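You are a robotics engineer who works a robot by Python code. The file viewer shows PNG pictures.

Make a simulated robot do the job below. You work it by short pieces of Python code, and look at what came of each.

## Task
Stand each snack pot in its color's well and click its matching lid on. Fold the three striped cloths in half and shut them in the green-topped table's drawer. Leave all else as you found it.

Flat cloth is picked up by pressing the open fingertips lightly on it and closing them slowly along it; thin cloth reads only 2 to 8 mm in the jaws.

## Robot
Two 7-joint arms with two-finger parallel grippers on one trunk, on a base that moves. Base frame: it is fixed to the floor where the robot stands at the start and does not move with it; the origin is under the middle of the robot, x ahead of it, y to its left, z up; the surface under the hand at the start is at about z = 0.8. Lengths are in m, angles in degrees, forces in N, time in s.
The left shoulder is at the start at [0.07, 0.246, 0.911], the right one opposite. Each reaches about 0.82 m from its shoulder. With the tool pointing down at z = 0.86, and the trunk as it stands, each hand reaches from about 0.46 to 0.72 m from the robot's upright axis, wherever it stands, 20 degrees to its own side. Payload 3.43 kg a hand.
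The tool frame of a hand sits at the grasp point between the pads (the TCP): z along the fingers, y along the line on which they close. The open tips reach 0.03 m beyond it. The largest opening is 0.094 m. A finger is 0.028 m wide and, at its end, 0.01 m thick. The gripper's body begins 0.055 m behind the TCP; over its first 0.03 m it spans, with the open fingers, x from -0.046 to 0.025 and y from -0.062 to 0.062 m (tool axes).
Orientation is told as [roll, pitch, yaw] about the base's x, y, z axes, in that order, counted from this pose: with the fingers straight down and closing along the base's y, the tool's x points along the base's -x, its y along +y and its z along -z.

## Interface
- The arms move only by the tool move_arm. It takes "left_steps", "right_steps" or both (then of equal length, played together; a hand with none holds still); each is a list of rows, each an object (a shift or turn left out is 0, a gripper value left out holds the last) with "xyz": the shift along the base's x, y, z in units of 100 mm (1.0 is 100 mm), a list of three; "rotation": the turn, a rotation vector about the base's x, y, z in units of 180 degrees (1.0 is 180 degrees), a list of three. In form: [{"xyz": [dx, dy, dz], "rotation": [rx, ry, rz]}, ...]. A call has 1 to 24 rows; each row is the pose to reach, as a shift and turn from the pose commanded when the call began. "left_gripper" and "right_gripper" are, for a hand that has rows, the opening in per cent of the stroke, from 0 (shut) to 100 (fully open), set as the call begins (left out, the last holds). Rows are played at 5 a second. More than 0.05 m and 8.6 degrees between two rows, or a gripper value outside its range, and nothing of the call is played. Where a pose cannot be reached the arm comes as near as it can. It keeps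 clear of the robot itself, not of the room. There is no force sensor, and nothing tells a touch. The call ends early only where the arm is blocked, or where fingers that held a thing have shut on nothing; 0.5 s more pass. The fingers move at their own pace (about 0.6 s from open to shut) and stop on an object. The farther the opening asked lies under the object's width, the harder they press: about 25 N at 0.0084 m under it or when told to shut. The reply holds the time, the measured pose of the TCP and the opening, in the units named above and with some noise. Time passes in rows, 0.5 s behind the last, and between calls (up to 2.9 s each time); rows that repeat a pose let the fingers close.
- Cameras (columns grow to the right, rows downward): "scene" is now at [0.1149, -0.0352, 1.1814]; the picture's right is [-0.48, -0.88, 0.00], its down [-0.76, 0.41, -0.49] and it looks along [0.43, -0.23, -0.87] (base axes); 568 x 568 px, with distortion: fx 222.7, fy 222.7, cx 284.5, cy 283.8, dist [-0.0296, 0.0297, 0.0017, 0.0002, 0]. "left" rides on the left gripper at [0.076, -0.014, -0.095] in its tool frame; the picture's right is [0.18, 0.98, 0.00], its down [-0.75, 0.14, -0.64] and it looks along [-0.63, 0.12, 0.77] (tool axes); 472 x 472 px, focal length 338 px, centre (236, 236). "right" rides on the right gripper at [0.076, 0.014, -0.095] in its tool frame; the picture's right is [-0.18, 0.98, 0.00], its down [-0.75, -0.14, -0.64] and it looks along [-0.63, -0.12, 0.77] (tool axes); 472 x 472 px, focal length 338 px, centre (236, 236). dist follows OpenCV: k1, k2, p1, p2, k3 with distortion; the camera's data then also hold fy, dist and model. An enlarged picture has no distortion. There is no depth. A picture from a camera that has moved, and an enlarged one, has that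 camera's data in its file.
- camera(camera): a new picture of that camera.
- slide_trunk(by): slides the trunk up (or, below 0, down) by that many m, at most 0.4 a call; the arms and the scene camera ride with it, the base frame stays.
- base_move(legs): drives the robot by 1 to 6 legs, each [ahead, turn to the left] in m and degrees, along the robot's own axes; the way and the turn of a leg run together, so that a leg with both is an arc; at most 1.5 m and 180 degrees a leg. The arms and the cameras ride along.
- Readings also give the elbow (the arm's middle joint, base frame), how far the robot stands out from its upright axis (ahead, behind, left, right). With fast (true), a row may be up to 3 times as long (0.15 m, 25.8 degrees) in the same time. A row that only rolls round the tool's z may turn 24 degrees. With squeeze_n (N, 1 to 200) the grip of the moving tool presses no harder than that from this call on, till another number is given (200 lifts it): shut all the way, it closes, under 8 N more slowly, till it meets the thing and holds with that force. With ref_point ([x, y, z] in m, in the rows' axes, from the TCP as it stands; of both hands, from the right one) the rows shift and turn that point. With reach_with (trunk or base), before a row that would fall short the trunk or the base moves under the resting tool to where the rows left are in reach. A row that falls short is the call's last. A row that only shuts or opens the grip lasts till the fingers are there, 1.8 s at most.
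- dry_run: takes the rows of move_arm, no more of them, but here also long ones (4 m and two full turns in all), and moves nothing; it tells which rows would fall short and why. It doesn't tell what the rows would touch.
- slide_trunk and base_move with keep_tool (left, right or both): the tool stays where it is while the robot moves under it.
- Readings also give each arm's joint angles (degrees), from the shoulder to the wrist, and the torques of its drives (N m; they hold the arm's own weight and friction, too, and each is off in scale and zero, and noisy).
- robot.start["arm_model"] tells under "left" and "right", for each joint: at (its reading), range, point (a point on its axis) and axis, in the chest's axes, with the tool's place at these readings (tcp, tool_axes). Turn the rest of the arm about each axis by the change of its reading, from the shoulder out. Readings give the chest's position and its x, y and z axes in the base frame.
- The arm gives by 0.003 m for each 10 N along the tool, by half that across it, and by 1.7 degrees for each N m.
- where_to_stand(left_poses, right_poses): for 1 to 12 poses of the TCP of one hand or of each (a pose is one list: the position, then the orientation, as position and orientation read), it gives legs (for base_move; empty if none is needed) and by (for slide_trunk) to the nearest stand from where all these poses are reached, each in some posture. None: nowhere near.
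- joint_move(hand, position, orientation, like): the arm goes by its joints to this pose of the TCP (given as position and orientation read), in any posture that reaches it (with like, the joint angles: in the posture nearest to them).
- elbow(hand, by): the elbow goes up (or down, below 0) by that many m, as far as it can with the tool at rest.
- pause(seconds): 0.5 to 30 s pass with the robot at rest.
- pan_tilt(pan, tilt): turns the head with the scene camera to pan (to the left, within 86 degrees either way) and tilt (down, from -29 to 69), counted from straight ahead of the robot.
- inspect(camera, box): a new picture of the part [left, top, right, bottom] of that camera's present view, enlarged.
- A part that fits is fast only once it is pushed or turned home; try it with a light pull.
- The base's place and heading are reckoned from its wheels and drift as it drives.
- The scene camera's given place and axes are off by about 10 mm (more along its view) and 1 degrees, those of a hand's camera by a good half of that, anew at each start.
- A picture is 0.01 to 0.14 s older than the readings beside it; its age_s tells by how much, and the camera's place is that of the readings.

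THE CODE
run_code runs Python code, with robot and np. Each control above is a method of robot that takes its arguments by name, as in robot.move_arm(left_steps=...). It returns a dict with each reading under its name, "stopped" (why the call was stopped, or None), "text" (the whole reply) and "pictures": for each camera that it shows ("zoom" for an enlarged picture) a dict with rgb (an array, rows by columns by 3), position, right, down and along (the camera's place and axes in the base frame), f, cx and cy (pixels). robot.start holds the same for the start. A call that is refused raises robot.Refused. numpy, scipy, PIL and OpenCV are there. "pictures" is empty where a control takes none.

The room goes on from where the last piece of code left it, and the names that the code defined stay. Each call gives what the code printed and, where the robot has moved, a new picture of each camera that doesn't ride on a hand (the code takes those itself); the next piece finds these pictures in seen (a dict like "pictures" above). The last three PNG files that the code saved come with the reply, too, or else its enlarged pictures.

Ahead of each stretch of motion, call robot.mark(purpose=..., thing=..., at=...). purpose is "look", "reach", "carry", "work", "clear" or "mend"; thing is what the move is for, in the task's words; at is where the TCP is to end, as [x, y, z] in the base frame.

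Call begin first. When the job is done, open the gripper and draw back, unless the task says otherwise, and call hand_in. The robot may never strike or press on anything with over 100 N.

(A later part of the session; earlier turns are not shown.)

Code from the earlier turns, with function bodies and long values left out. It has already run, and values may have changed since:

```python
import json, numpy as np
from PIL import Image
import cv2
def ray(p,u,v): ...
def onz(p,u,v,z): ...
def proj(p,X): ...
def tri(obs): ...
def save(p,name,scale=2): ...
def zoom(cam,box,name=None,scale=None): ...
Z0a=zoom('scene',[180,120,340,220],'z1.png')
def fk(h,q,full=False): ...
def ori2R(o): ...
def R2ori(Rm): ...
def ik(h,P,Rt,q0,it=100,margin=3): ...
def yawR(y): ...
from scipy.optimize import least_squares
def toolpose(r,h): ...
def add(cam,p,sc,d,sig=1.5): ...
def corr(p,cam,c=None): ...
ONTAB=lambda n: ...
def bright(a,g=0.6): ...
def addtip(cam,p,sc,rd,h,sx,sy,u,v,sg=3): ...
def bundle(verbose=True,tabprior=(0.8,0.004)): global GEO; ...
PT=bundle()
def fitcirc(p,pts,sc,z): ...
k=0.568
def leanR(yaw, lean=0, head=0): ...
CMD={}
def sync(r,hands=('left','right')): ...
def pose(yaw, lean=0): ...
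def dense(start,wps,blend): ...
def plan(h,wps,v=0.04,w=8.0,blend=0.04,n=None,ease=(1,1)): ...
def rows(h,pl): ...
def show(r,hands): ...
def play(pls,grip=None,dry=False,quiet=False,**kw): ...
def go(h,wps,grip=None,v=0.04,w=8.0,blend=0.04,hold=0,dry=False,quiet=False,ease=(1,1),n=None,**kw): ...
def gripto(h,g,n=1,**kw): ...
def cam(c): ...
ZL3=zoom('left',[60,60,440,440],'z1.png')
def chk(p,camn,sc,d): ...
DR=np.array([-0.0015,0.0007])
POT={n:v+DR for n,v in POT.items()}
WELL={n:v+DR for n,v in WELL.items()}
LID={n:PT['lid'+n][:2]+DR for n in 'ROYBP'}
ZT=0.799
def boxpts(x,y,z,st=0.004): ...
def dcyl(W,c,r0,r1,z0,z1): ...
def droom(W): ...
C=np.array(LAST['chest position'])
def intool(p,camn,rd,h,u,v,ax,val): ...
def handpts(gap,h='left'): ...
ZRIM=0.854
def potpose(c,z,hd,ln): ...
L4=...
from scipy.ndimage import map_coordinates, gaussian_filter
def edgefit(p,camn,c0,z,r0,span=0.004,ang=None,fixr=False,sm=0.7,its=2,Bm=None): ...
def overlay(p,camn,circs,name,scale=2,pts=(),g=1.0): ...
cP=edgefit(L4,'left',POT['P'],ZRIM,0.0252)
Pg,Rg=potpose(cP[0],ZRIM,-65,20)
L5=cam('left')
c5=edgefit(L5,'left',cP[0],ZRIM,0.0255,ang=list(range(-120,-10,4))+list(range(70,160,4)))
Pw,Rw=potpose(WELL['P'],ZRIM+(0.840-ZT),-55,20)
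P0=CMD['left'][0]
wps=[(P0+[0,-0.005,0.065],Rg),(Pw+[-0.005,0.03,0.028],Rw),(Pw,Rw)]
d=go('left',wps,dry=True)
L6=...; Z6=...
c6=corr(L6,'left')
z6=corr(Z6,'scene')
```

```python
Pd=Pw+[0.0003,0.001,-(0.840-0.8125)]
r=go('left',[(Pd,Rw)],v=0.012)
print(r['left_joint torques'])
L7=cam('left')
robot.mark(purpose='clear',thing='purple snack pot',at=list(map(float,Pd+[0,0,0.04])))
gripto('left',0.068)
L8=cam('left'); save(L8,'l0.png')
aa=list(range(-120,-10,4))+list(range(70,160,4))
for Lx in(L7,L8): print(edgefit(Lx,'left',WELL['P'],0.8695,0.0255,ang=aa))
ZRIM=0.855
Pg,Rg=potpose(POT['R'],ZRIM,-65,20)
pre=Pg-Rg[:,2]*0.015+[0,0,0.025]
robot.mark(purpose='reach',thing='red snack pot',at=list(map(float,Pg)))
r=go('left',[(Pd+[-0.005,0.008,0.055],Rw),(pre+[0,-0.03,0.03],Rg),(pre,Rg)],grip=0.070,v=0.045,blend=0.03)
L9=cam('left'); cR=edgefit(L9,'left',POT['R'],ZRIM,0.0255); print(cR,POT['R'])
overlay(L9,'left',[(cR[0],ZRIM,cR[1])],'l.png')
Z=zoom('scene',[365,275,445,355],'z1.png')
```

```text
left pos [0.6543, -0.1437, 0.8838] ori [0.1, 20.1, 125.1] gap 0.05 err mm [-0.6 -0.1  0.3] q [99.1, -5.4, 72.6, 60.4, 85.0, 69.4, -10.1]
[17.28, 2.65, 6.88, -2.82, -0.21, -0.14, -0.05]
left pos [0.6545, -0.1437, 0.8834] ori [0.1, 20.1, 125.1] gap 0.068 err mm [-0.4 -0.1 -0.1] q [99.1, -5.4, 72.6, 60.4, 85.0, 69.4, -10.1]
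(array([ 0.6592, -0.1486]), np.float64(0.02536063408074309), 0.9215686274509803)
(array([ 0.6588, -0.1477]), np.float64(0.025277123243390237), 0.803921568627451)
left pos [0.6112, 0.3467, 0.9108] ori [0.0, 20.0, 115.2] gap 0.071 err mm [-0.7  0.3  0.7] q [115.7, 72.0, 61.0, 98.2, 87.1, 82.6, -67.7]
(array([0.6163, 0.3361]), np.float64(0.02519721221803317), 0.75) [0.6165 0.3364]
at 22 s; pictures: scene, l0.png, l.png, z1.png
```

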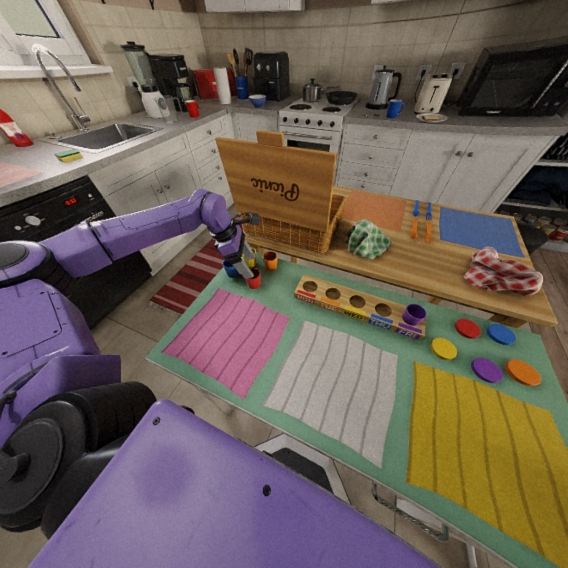

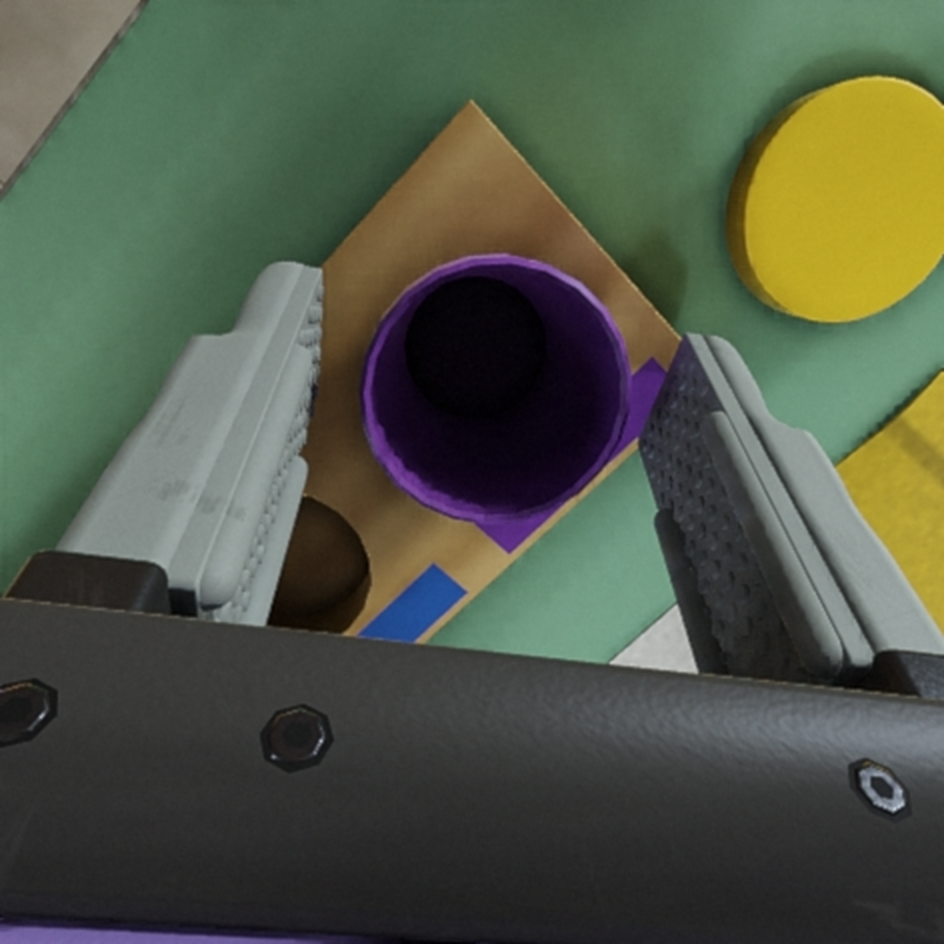

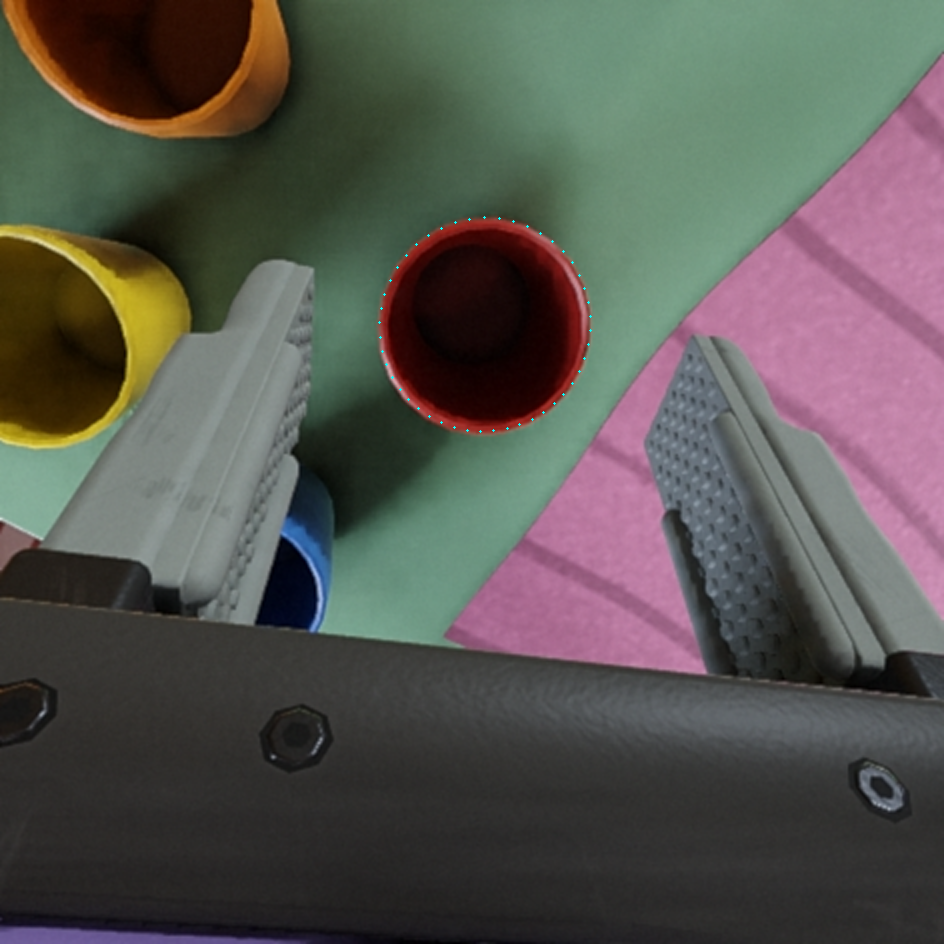

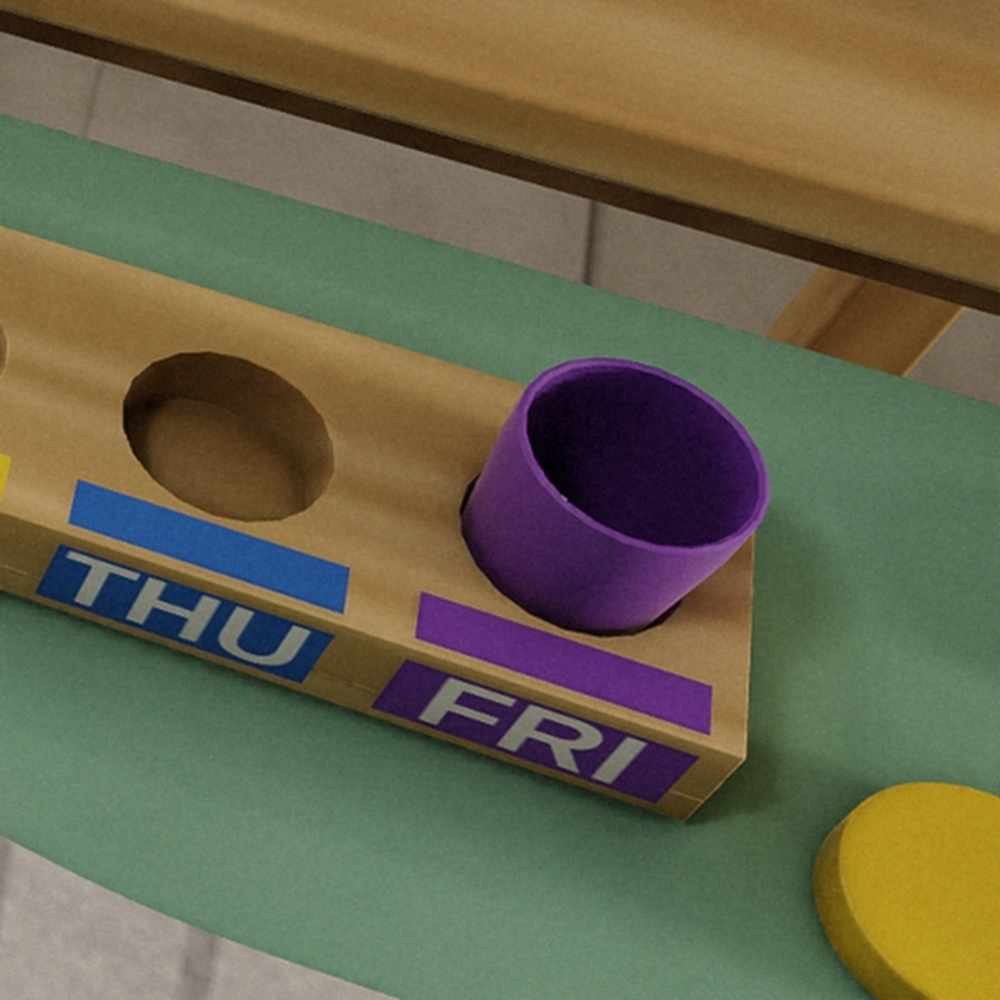

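```python
WELL=dict(P=np.array([0.658,-0.1485]),B=np.array([0.6577,-0.0733]),Y=np.array([0.6574,0.002]),O=np.array([0.6571,0.0774]),R=np.array([0.6568,0.1528]))
NAME=dict(P='purple',B='blue',Y='yellow',O='orange',R='red')
fl=lambda a:[float(x) for x in a]
def pot_pick(n,c,hd,ln):
    Pg,Rg=potpose(c,ZRIM,hd,ln)
    robot.mark(purpose='reach',thing=NAME[n]+' snack pot',at=fl(Pg))
    go('left',[(Pg+[0,0,0.014]-Rg[:,2]*0.005,Rg),(Pg,Rg)],v=0.018,quiet=True)
    r=gripto('left',0.0,squeeze_n=9)
    assert 0.046<r['left_finger_gap']<0.054
    Lx=cam('left'); e=edgefit(Lx,'left',c,ZRIM+0.001,0.0255,ang=[a+hd+65 for a in aa]); print('in hand',e,c)
    return (Rg.T@np.r_[e[0]-c,0]) if e[2]>0.6 else np.zeros(3), Lx
def pot_place(n,hd,ln,lift,via=None,off=np.zeros(3)):
    P0,R0_=CMD['left']
    Pd,Rw=potpose(WELL[n],ZRIM+0.013,hd,ln); Pd=Pd-Rw@off*0.7
    top=Pd+[0,0,0.028]
    wps=[(P0+lift,R0_)]+(via or [])+[(top+[0,0,via_h(n)],Rw),(top,Rw)]
    robot.mark(purpose='carry',thing=NAME[n]+' snack pot',at=fl(Pd))
    pl=plan('left',wps,v=0.04,blend=0.03)
    pl+=[(top+(Pd-top)*f,Rw) for f in(0.3,0.62,0.88,1.0)]
    d=play({'left':pl},dry=True); assert 'every row' in d['text']
    r=play({'left':pl})
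    Lx=cam('left'); print('in well',edgefit(Lx,'left',WELL[n],0.869,0.0255,ang=[a+hd+65 for a in aa]),WELL[n])
    assert np.abs(np.array(r['left_position'])-Pd).max()<0.002
    robot.mark(purpose='clear',thing=NAME[n]+' snack pot',at=fl(Pd+[0,0,0.04]))
    gripto('left',0.066,quiet=True)
    return Lx
via_h=lambda n: 0.03
off,Lx=pot_pick('R',cR[0],-65,20)
Lx=pot_place('R',-65,20,[0,-0.003,0.068],off=off)
Pg,Rg=potpose(POT['B'],ZRIM,-60,20); pre=Pg-Rg[:,2]*0.015+[0,0,0.025]
robot.mark(purpose='reach',thing='blue snack pot',at=fl(Pg))
r=go('left',[(CMD['left'][0]+[-0.005,0.008,0.05],CMD['left'][1]),(pre+[-0.005,-0.03,0.025],Rg),(pre,Rg)],grip=0.070,v=0.045,blend=0.03)
L10=cam('left'); cB=edgefit(L10,'left',POT['B'],ZRIM,0.0255); print(cB,POT['B'])
overlay(L10,'left',[(cB[0],ZRIM,cB[1])],'l.png')
Z=zoom('scene',[285,230,435,380],'z1.png')
```

```text
left pos [0.6133, 0.342, 0.8714] ori [0.1, 20.0, 115.3] gap 0.05 err mm [-0.6  0.7  0.4] q [111.3, 70.8, 59.7, 97.8, 88.4, 75.8, -65.9]
in hand (array([0.6177, 0.3367]), np.float64(0.025474203002815075), 0.7254901960784313) [0.6163 0.3361]
dry 12 rows: every row is in reach
left pos [0.6532, 0.1576, 0.8847] ori [0.0, 20.0, 115.2] gap 0.05 err mm [-0.2 -0.   0.7] q [106.7, 44.7, 65.6, 94.2, 89.9, 68.2, -40.6]
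in well (array([0.6579, 0.1532]), np.float64(0.02422105009722105), 0.6666666666666666) [0.6568 0.1528]
left pos [0.6265, 0.4422, 0.9108] ori [-0.1, 20.0, 119.9] gap 0.07 err mm [-0.4  0.3  0.7] q [117.7, 73.4, 57.1, 84.1, 89.5, 86.3, -80.3]
(array([0.6324, 0.4324]), np.float64(0.02538537059769828), 0.75) [0.6323 0.4324]
at 31 s; pictures: scene, l.png, z1.png
```

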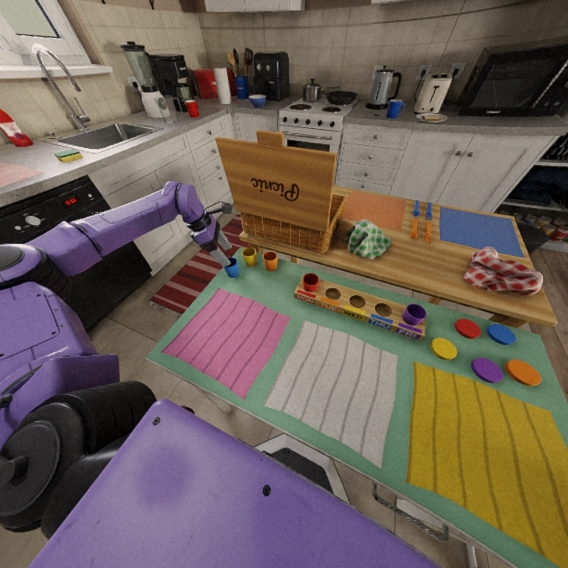

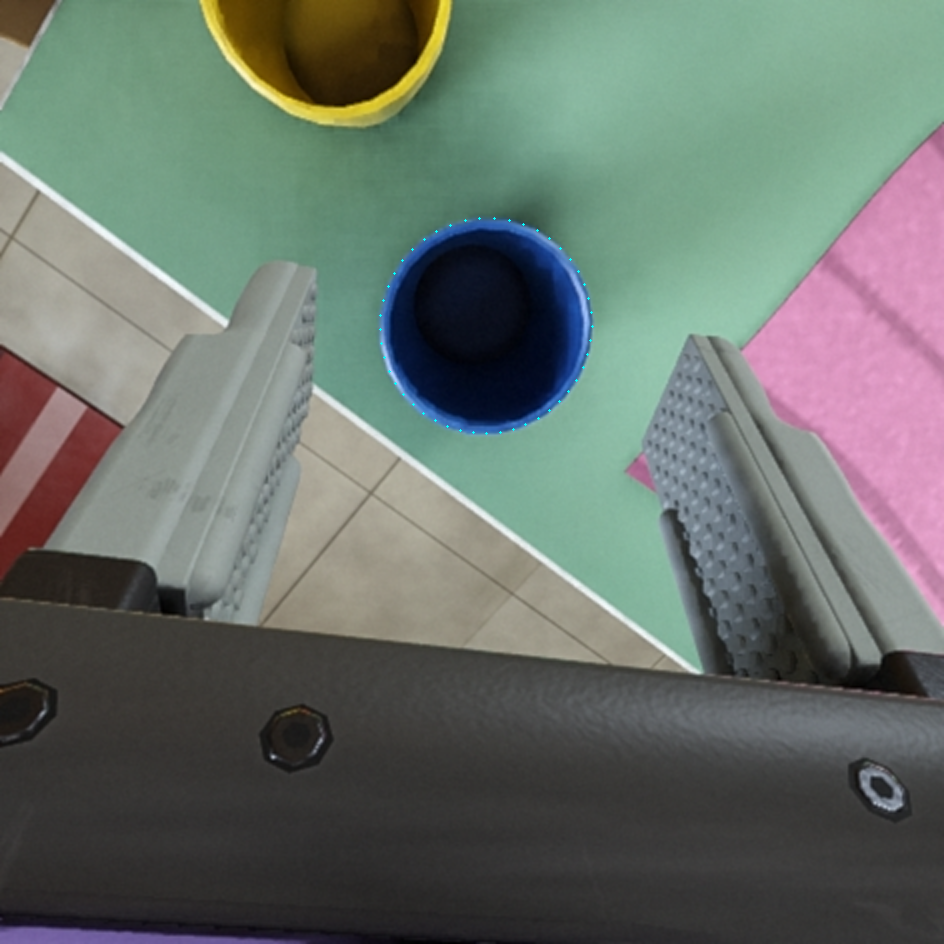

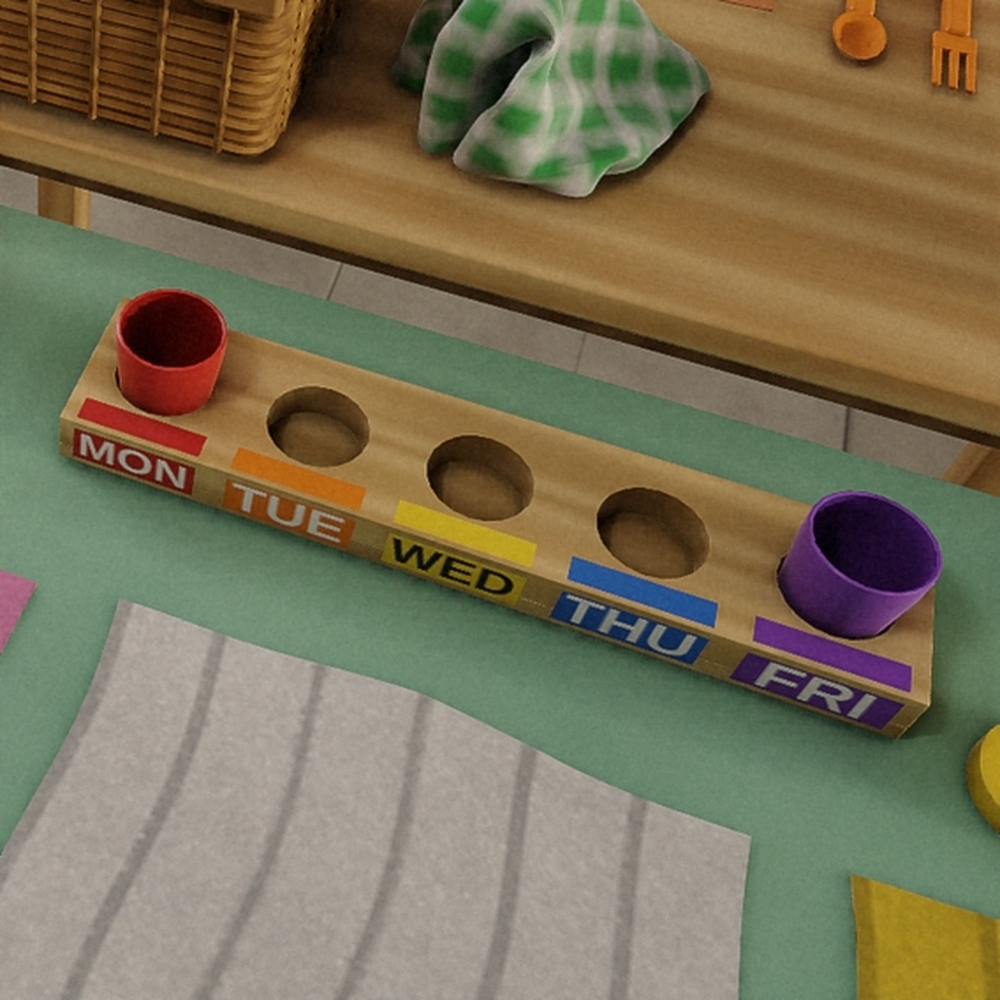

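```python
via_h=lambda n: 0.048
off,Lx=pot_pick('B',cB[0],-60,20)
Lx=pot_place('B',-60,20,[-0.005,-0.005,0.092],off=off)
save(cam('left'),'l.png')
def clear_path(pl,gap,obst,h='left'):
    H=handpts(gap,h); best=[1,1]
    for P,Rt in pl:
        W=P+H@Rt.T
        best[0]=min(best[0],droom(W)); best[1]=min([best[1]]+[dcyl(W,*o) for o in obst])
    return np.round(np.array(best)*1000)
inwell=lambda n:(WELL[n],0.0204,0.0255,0.812,0.869)
ontab=lambda n:(POT[n],0.0204,0.0255,ZT,0.856)
for hd,ln in((-45,35),(-45,42),(-35,42),(-55,42),(0,40)):
    Pg,Rg=potpose(POT['Y'],ZRIM,hd,ln); pre=Pg-Rg[:,2]*0.02+[0,0,0.022]
    wps=[(CMD['left'][0]+[-0.008,0.008,0.05],CMD['left'][1]),(pre+[-0.05,-0.01,0.025],Rg),(pre,Rg),(Pg,Rg)]
    print(hd,ln,clear_path(plan('left',wps,v=0.02,blend=0.03),0.07,[inwell('R'),inwell('P'),ontab('O')]),ik('left',Pg-C,Rg,[110,45,55,90,80,70,0]))
```

```text
left pos [0.6292, 0.4377, 0.8711] ori [-0.1, 19.9, 119.9] gap 0.0502 err mm [-0.3  0.3  0.1] q [112.9, 72.3, 56.3, 83.8, 92.3, 79.4, -78.8]
in hand (array([0.6329, 0.4324]), np.float64(0.0250208931644228), 0.7450980392156863) [0.6324 0.4324]
dry 21 rows: every row is in reach
left pos [0.6539, -0.0684, 0.8843] ori [-0.1, 19.9, 119.9] gap 0.0502 err mm [-0.5 -0.1  0.3] q [101.9, 9.2, 71.0, 75.3, 86.7, 66.9, -15.6]
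in well (array([ 0.6581, -0.0738]), np.float64(0.025518261089160024), 0.7647058823529411) [ 0.6577 -0.0733]
-45 35 [18. 18.] (array([102.427 ,  67.5731,  63.9443,  78.2855, 108.0778,  58.9074, -64.1184]), True)
-45 42 [26. 17.] (array([ 98.7924,  70.692 ,  66.7357,  79.522 , 116.1224,  53.4557, -69.4231]), True)
-35 42 [30. 10.] (array([102.2573,  73.3022,  63.385 ,  86.4871, 107.9194,  44.7896, -49.3887]), True)
-55 42 [23. 25.] (array([ 96.1637,  66.8583,  68.8809,  71.4252, 120.1975,  63.9323, -86.7261]), True)
0 40 [44.  6.] (array([113.5704,  71.4597,  51.483 , 100.6641,  55.9958,  45.4128,  29.9861]), True)
at 40 s; pictures: scene, l.png
```

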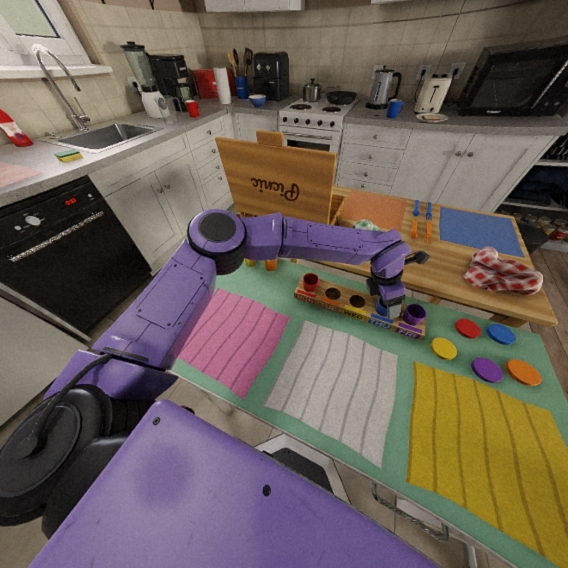

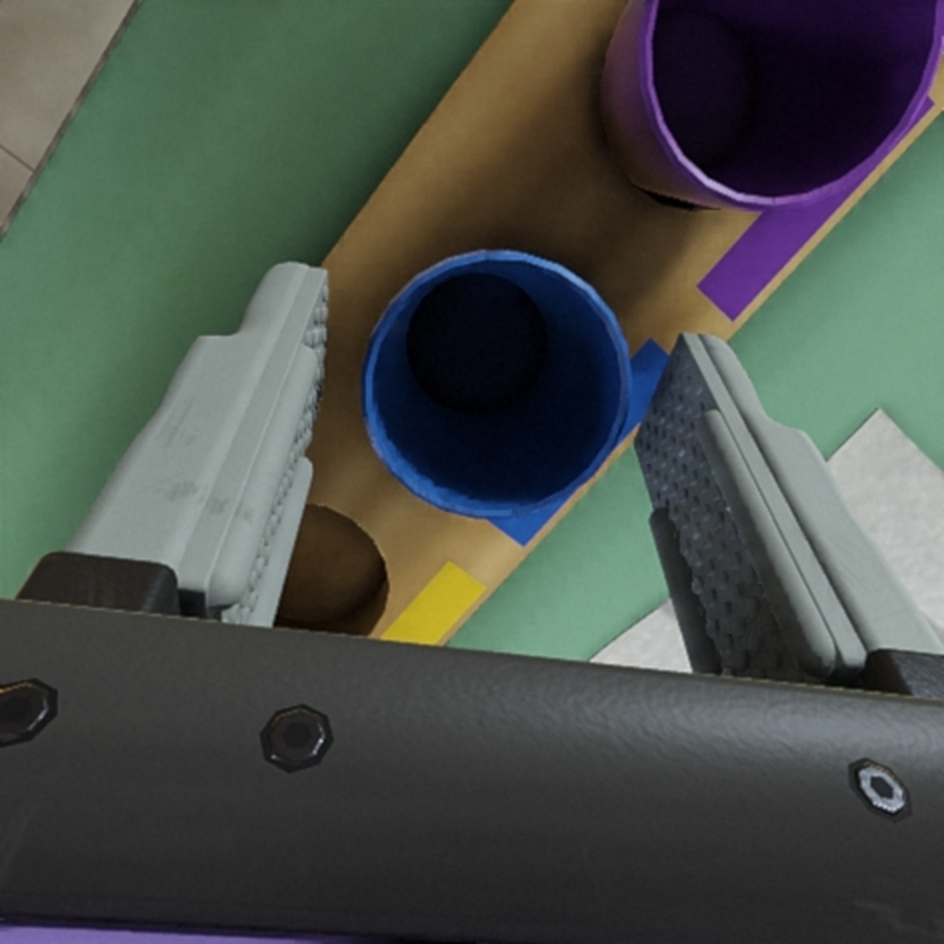

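```python
Pg,Rg=potpose(POT['Y'],ZRIM,-48,42); pre=Pg-Rg[:,2]*0.02+[0,0,0.022]
wps=[(CMD['left'][0]+[-0.008,0.008,0.05],CMD['left'][1]),(pre+[-0.05,-0.01,0.025],Rg),(pre,Rg)]
d=go('left',wps,dry=True); assert 'every row' in d['text']
robot.mark(purpose='reach',thing='yellow snack pot',at=fl(Pg))
r=go('left',wps,grip=0.070,v=0.045,blend=0.03)
L11=cam('left'); cY=edgefit(L11,'left',POT['Y'],ZRIM,0.0255); print(cY,POT['Y'])
cO=edgefit(L11,'left',POT['O'],ZRIM,0.0255); print(cO,POT['O'])
overlay(L11,'left',[(cY[0],ZRIM,cY[1]),(cO[0],ZRIM,cO[1])],'l.png')
Z=zoom('scene',[180,170,320,310],'z1.png')
```

```text
dry 16 rows: every row is in reach
left pos [0.6857, 0.4181, 0.9049] ori [0.3, 42.1, 132.1] gap 0.0702 err mm [-1.3  0.6  0.4] q [103.0, 72.9, 67.8, 79.4, 113.6, 62.2, -73.7]
(array([0.7031, 0.3995]), np.float64(0.02576301730331298), 0.7638888888888888) [0.7036 0.3991]
(array([0.7131, 0.3221]), np.float64(0.025420292049407465), 0.7083333333333334) [0.7135 0.3215]
at 43 s; pictures: scene, l.png, z1.png
```

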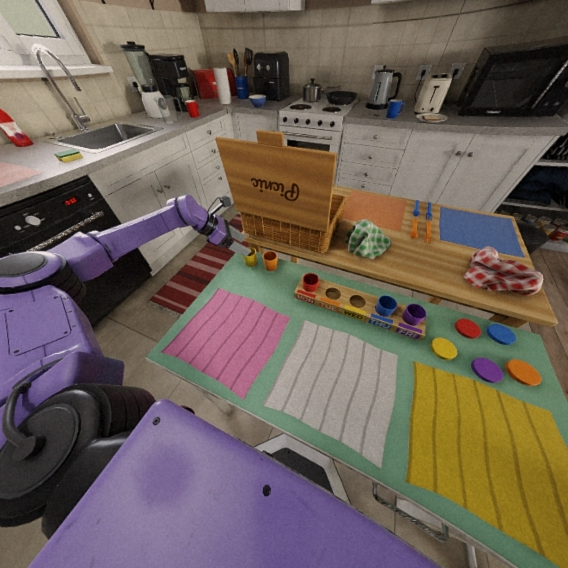

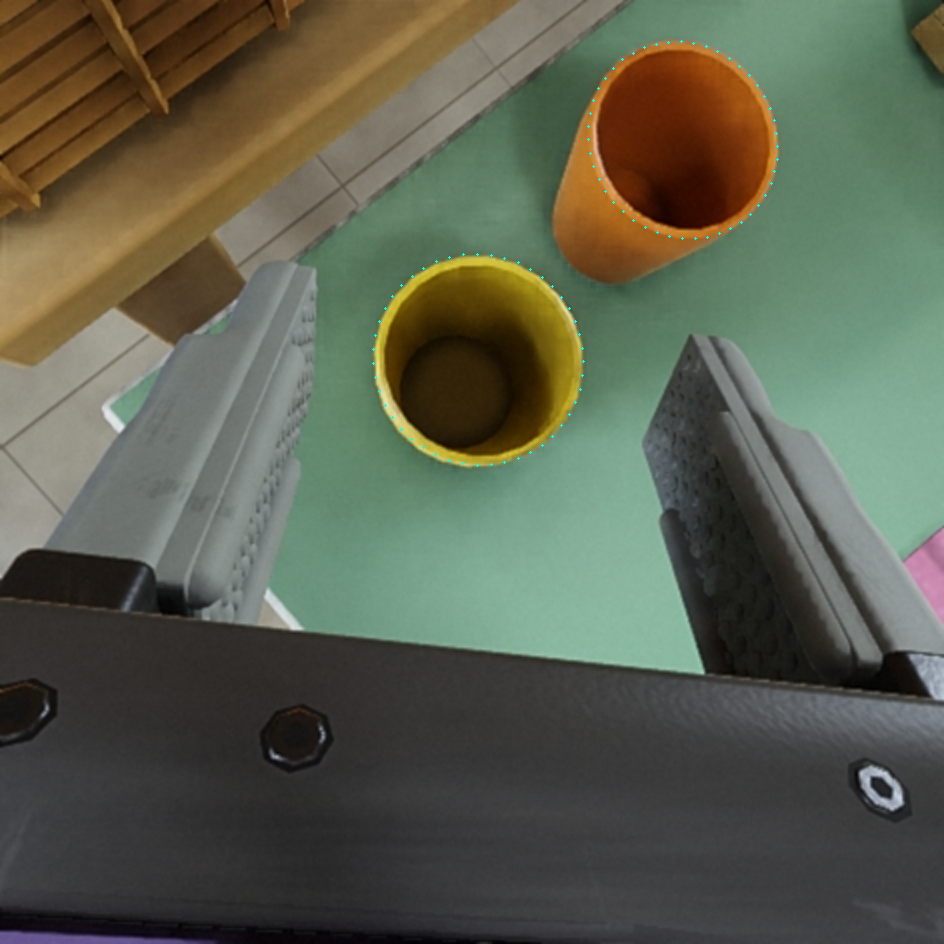

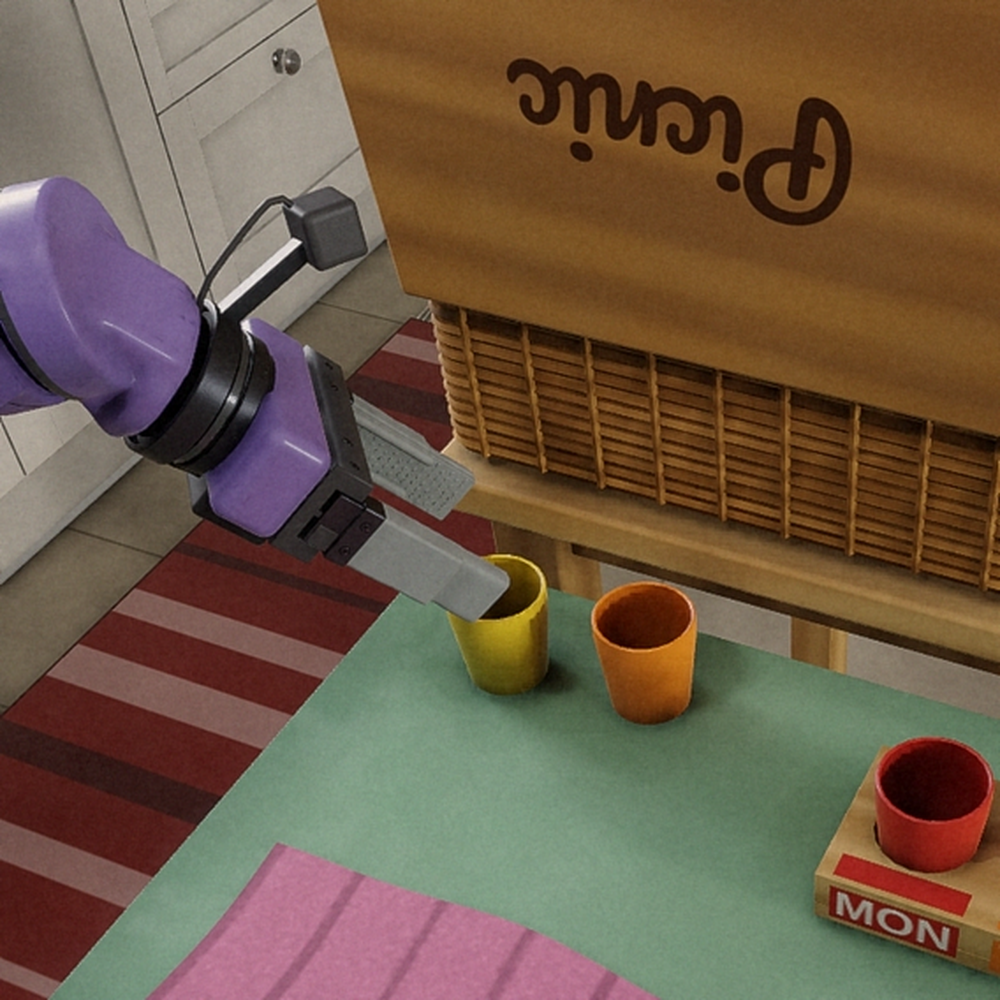

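```python
POT['O']=cO[0]
for n,hd,ln in (('Y',-55,42),('O',-55,42),('O',-60,40)):
    Pd,Rw=potpose(WELL[n],ZRIM+0.013,hd,ln)
    print(n,clear_path([(Pd,Rw)],0.066,[inwell(m) for m in 'ROYBP' if m!=n]),ik('left',Pd-C,Rw,[100,35,65,90,90,60,-20]))
off,Lx=pot_pick('Y',cY[0],-48,42)
Lx=pot_place('Y',-55,42,[-0.012,0.003,0.045],via=[(CMD['left'][0]+[-0.06,-0.05,0.092],CMD['left'][1])],off=off)
save(cam('left'),'l.png')
for hd,ln in((-45,42),(-35,42),(-25,42),(-10,40),(0,40)):
    Pg,Rg=potpose(POT['O'],ZRIM,hd,ln); pre=Pg-Rg[:,2]*0.02+[0,0,0.022]
    wps=[(CMD['left'][0]+[-0.008,0.008,0.05],CMD['left'][1]),(pre+[-0.04,-0.02,0.025],Rg),(pre,Rg),(Pg,Rg)]
    print(hd,ln,clear_path(plan('left',wps,v=0.02,blend=0.03),0.07,[inwell('R'),inwell('B')]),ik('left',Pg-C,Rg,[110,45,55,90,80,70,0]))
```

```text
Y [73. 12.] (array([100.2264,  35.0632,  68.6279, 100.9803,  75.1915,  37.2461,   5.9503]), True)
O [73. 12.] (array([ 99.8814,  47.7168,  68.8299, 105.176 ,  82.0375,  38.2659,  -8.3441]), True)
O [72. 16.] (array([ 98.8339,  46.792 ,  70.689 , 102.1581,  88.8483,  42.4597, -20.893 ]), True)
left pos [0.6951, 0.4089, 0.868] ori [0.4, 42.1, 132.2] gap 0.049 err mm [-0.4  1.   0.4] q [97.9, 69.8, 67.6, 77.0, 118.0, 56.9, -75.2]
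in hand (array([0.704 , 0.4005]), np.float64(0.02542223884656241), 0.7450980392156863) [0.7031 0.3995]
dry 19 rows: every row is in reach
left pos [0.6496, 0.0112, 0.8813] ori [0.2, 42.0, 125.4] gap 0.049 err mm [-0.6  0.5  0.7] q [100.3, 35.1, 68.5, 101.3, 74.7, 37.3, 6.9]
in well (array([0.6583, 0.0006]), np.float64(0.024333122573231062), 0.6862745098039216) [0.6574 0.002 ]
-45 42 [17. 22.] (array([ 98.2136,  66.3106,  67.8521,  86.9415, 108.9917,  46.1559, -52.8493]), True)
-35 42 [20. 22.] (array([101.9159,  67.7261,  63.7429,  92.9343,  97.3266,  39.3877, -30.0033]), True)
-25 42 [26. 21.] (array([105.5059,  67.8539,  59.7019,  97.8177,  80.642 ,  36.6724,  -4.1207]), True)
-10 40 [29. 22.] (array([110.1634,  64.6596,  54.8071, 101.8162,  58.6303,  43.1335,  28.1065]), True)
0 40 [34. 22.] (array([111.8426,  61.828 ,  52.6742, 103.5158,  47.8566,  49.3832,  44.9047]), True)
at 52 s; pictures: scene, l.png
```

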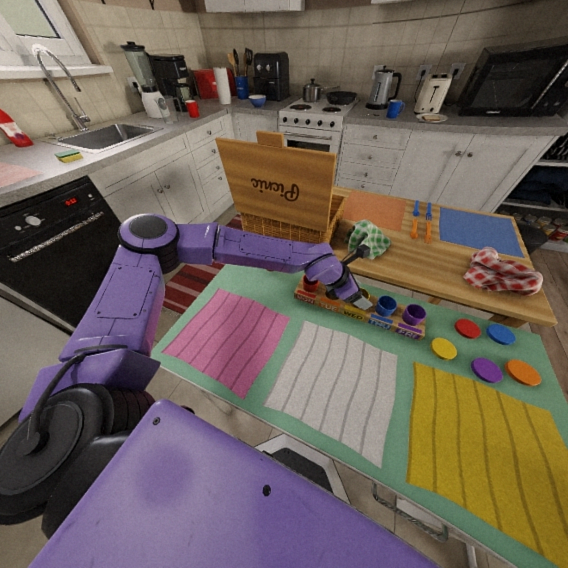

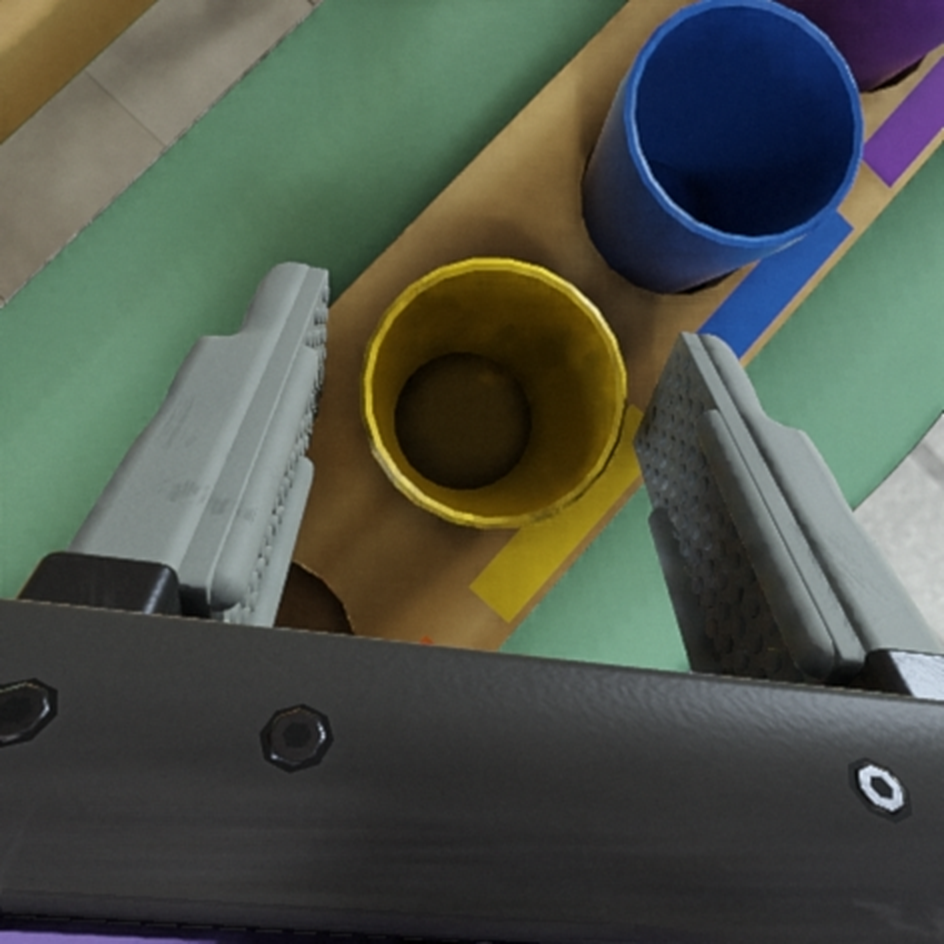

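```python
Pg,Rg=potpose(POT['O'],ZRIM,-35,39); pre=Pg-Rg[:,2]*0.02+[0,0,0.022]
wps=[(CMD['left'][0]+[-0.008,0.008,0.052],CMD['left'][1]),(pre+[-0.04,-0.02,0.028],Rg),(pre,Rg)]
print(clear_path(plan('left',wps+[(Pg,Rg)],v=0.02,blend=0.03),0.07,[inwell('R'),inwell('B')]))
d=go('left',wps,dry=True); assert 'every row' in d['text']
robot.mark(purpose='reach',thing='orange snack pot',at=fl(Pg))
r=go('left',wps,grip=0.068,v=0.04,blend=0.03)
L12=cam('left'); cO=edgefit(L12,'left',POT['O'],ZRIM,0.0255); print(cO,POT['O'])
overlay(L12,'left',[(cO[0],ZRIM,cO[1])],'l0.png')
assert np.linalg.norm(cO[0]-POT['O'])<0.003
off,Lx=pot_pick('O',cO[0],-35,39)
via_h=lambda n: 0.05
Lx=pot_place('O',-58,39,[-0.018,0.0,0.05],via=[(CMD['left'][0]+[-0.05,-0.05,0.095],CMD['left'][1])],off=off*0.5)
save(cam('left'),'l.png')
```

```text
[17. 22.]
dry 12 rows: every row is in reach
left pos [0.6931, 0.3354, 0.9062] ori [-0.1, 39.3, 144.8] gap 0.0689 err mm [-0.9 -0.1  0.4] q [108.3, 69.8, 63.3, 95.2, 93.6, 48.7, -30.0]
(array([0.713 , 0.3219]), np.float64(0.025693197316397732), 0.8055555555555556) [0.7131 0.3221]
left pos [0.7038, 0.3284, 0.8684] ori [-0.1, 39.3, 144.9] gap 0.05 err mm [-0.4  0.4  0.2] q [103.3, 66.3, 62.6, 92.1, 95.7, 42.5, -29.3]
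in hand (array([0.7136, 0.3227]), np.float64(0.025259362381435172), 0.9019607843137255) [0.713  0.3219]
dry 15 rows: every row is in reach
left pos [0.6506, 0.0866, 0.8816] ori [-0.3, 38.9, 122.1] gap 0.05 err mm [-0.5  0.3  0.4] q [102.6, 45.7, 66.7, 103.1, 87.7, 41.2, -15.2]
in well (array([0.6587, 0.0784]), np.float64(0.024923089238085797), 0.45098039215686275) [0.6571 0.0774]
at 62 s; pictures: scene, l0.png, l.png
```

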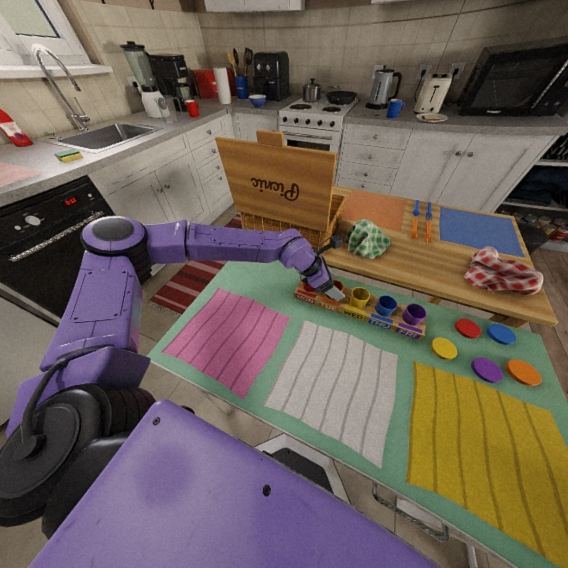

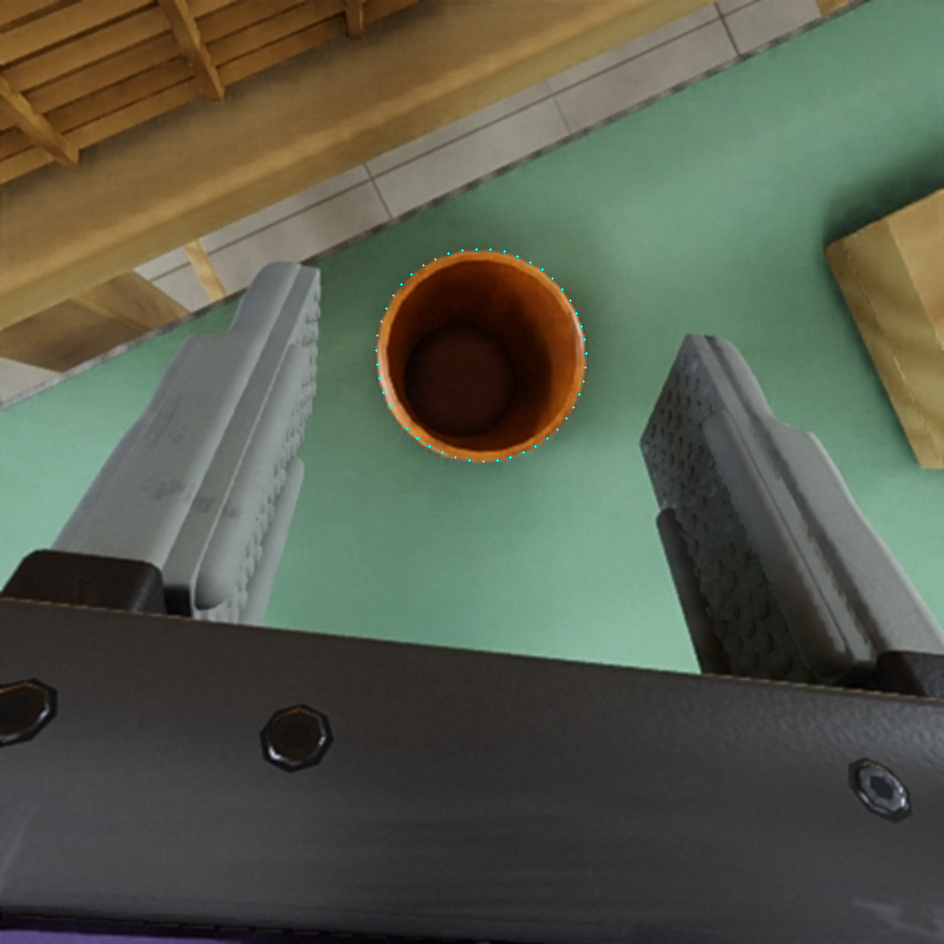

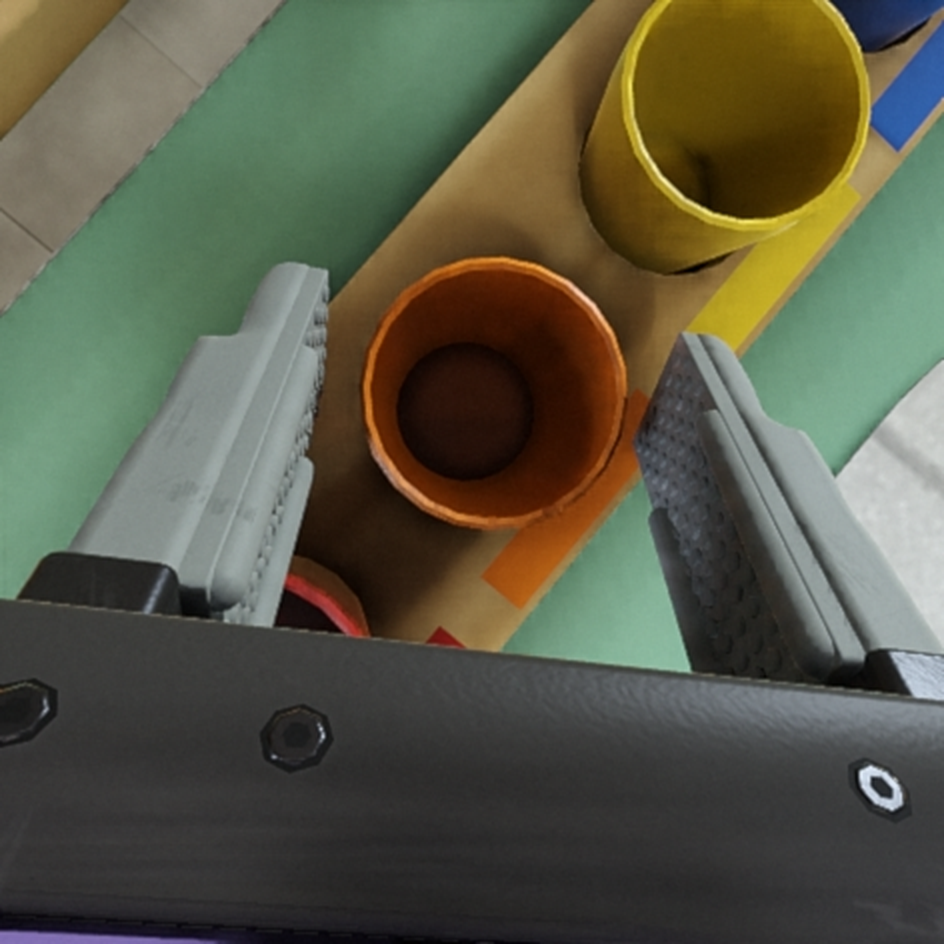

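```python
Lx=cam('left'); RIMC={}
RIMC['O']=edgefit(Lx,'left',WELL['O'],0.8685,0.0255); print(RIMC)
LID['Y']=np.array([0.6134,-0.2420])
ZL=0.8105
preY=np.r_[LID['Y'],0.875]
plR=plan('right',[(preY+[-0.02,-0.03,0.06],yawR(60)),(preY,yawR(75))],v=0.03,w=7)
Pl,Rl=CMD['left']
plL=plan('left',[(Pl+[-0.012,0.012,0.055],Rl),(np.array([0.52,0.36,0.96]),pose(115,15))],v=0.03,n=len(plR))
d=play({'left':plL,'right':plR},dry=True); assert 'every row' in d['text']
robot.mark(purpose='reach',thing='yellow lid',at=fl(np.r_[LID['Y'],0.831]))
r=play({'left':plL,'right':plR},{'right':0.080})
print(r['right_elbow'],r['right_joint torques'])
R4=cam('right'); rdR4=r
for z in(0.808,0.8105,0.813): print(z,edgefit(R4,'right',LID['Y'],z,0.0297,ang=range(20,200,4)))
overlay(R4,'right',[(LID['Y'],ZL,0.0297)],'r.png')
```

```text
{'O': (array([0.6579, 0.0766]), np.float64(0.024462813909023058), 0.625)}
dry 13 rows: every row is in reach
left pos [0.519, 0.3602, 0.9608] ori [-0.2, 15.2, 115.2] gap 0.066 err mm [-1.   0.2  0.8] q [131.5, 88.6, 58.7, 116.7, 71.5, 104.3, -68.9]
right pos [0.613, -0.2416, 0.8754] ori [-0.1, -0.2, 75.0] gap 0.08 err mm [-0.4  0.4  0.4] q [140.8, -9.2, -6.3, 97.9, 29.8, -51.7, -72.1]
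[0.361, -0.203, 1.284] [14.53, 0.89, -2.06, -6.6, -0.15, -0.04, 0.17]
0.808 (array([ 0.6143, -0.2408]), np.float64(0.030311762506654696), 0.9333333333333333)
0.8105 (array([ 0.6138, -0.2419]), np.float64(0.02983095079767754), 0.9333333333333333)
0.813 (array([ 0.6133, -0.2432]), np.float64(0.029444877259138327), 0.9333333333333333)
at 65 s; pictures: scene, r.png
```

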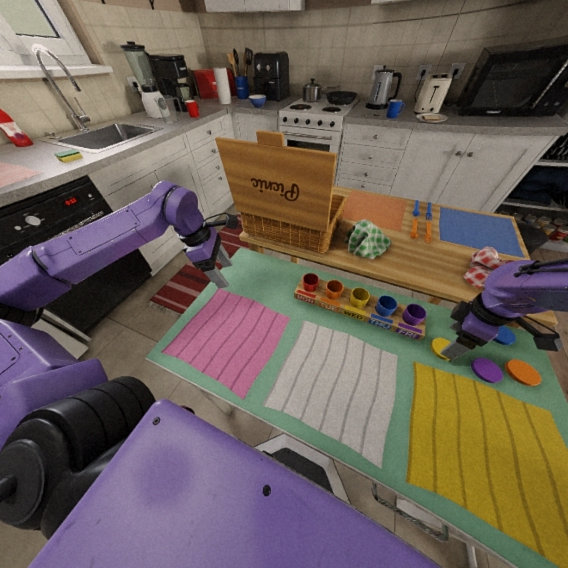

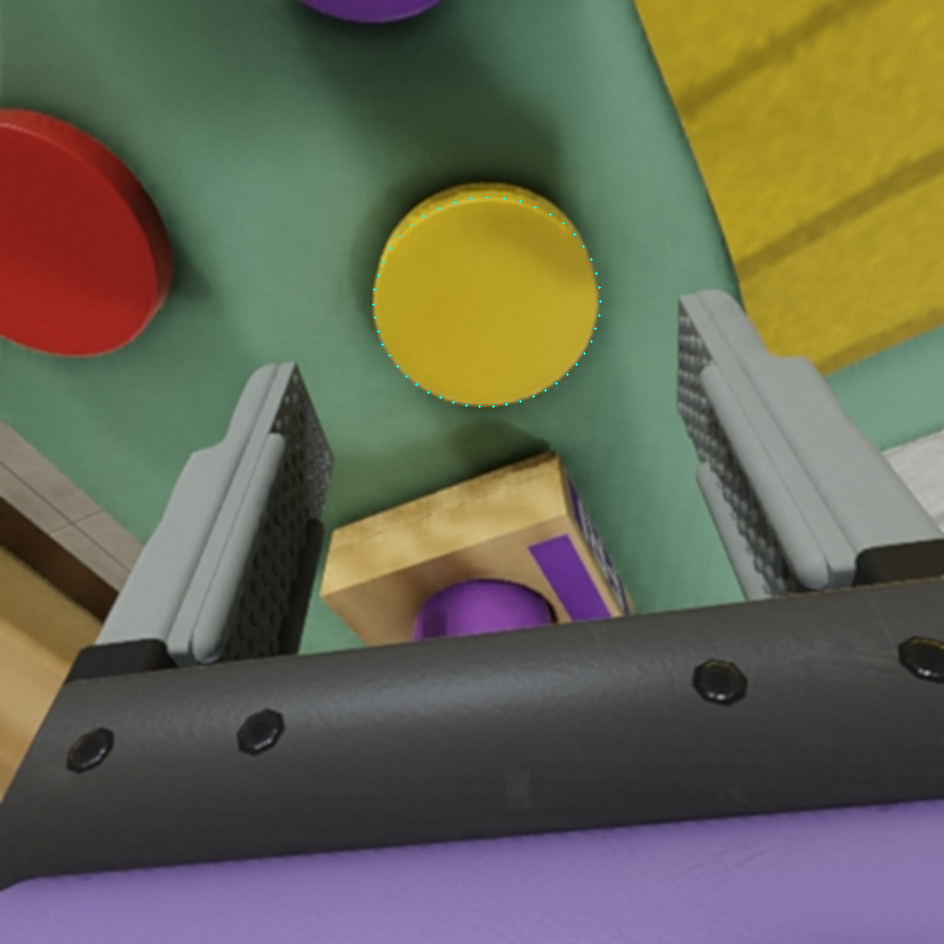

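```python
cY=edgefit(R4,'right',LID['Y'],ZL,0.0297,ang=range(20,200,4))[0]
for z in(0.797,0.799,0.801): print(z,edgefit(R4,'right',cY,z,0.0298,ang=range(210,300,3),fixr=True,span=0.002))
ZG=0.8305
robot.mark(purpose='reach',thing='yellow lid',at=fl(np.r_[cY,ZG]))
r=go('right',[(np.r_[cY,ZG],yawR(75))],v=0.016,grip=0.076)
print(r['right_joint torques'])
r=gripto('right',0.0,squeeze_n=30)
print(r['right_joint torques'])
R5=cam('right'); rdR5=r
print(edgefit(R5,'right',cY,ZL,0.0298,ang=range(35,125,3),fixr=True))
overlay(R5,'right',[(cY,ZL,0.0298)],'r.png')
Z=zoom('scene',[405,300,495,390],'z1.png')
```

```text
0.797 (array([ 0.614 , -0.2422]), 0.0298, 0.9666666666666667)
0.799 (array([ 0.6137, -0.2427]), 0.0298, 0.9666666666666667)
0.801 (array([ 0.6135, -0.2432]), 0.0298, 1.0)
right pos [0.6132, -0.2415, 0.8309] ori [0.0, -0.2, 75.0] gap 0.076 err mm [-0.6  0.4  0.4] q [134.6, -9.4, -6.6, 96.9, 30.1, -45.8, -75.2]
[14.25, 0.98, -1.93, -6.25, -0.13, -0.03, 0.17]
right pos [0.6132, -0.2412, 0.8308] ori [0.0, -0.2, 75.0] gap 0.0575 err mm [-0.6  0.7  0.3] q [134.6, -9.4, -6.5, 96.8, 30.1, -45.8, -75.1]
[14.58, -0.05, -2.33, -6.05, -0.01, 0.02, 0.21]
(array([ 0.6135, -0.2414]), 0.0298, 1.0)
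at 67 s; pictures: scene, r.png, z1.png
```

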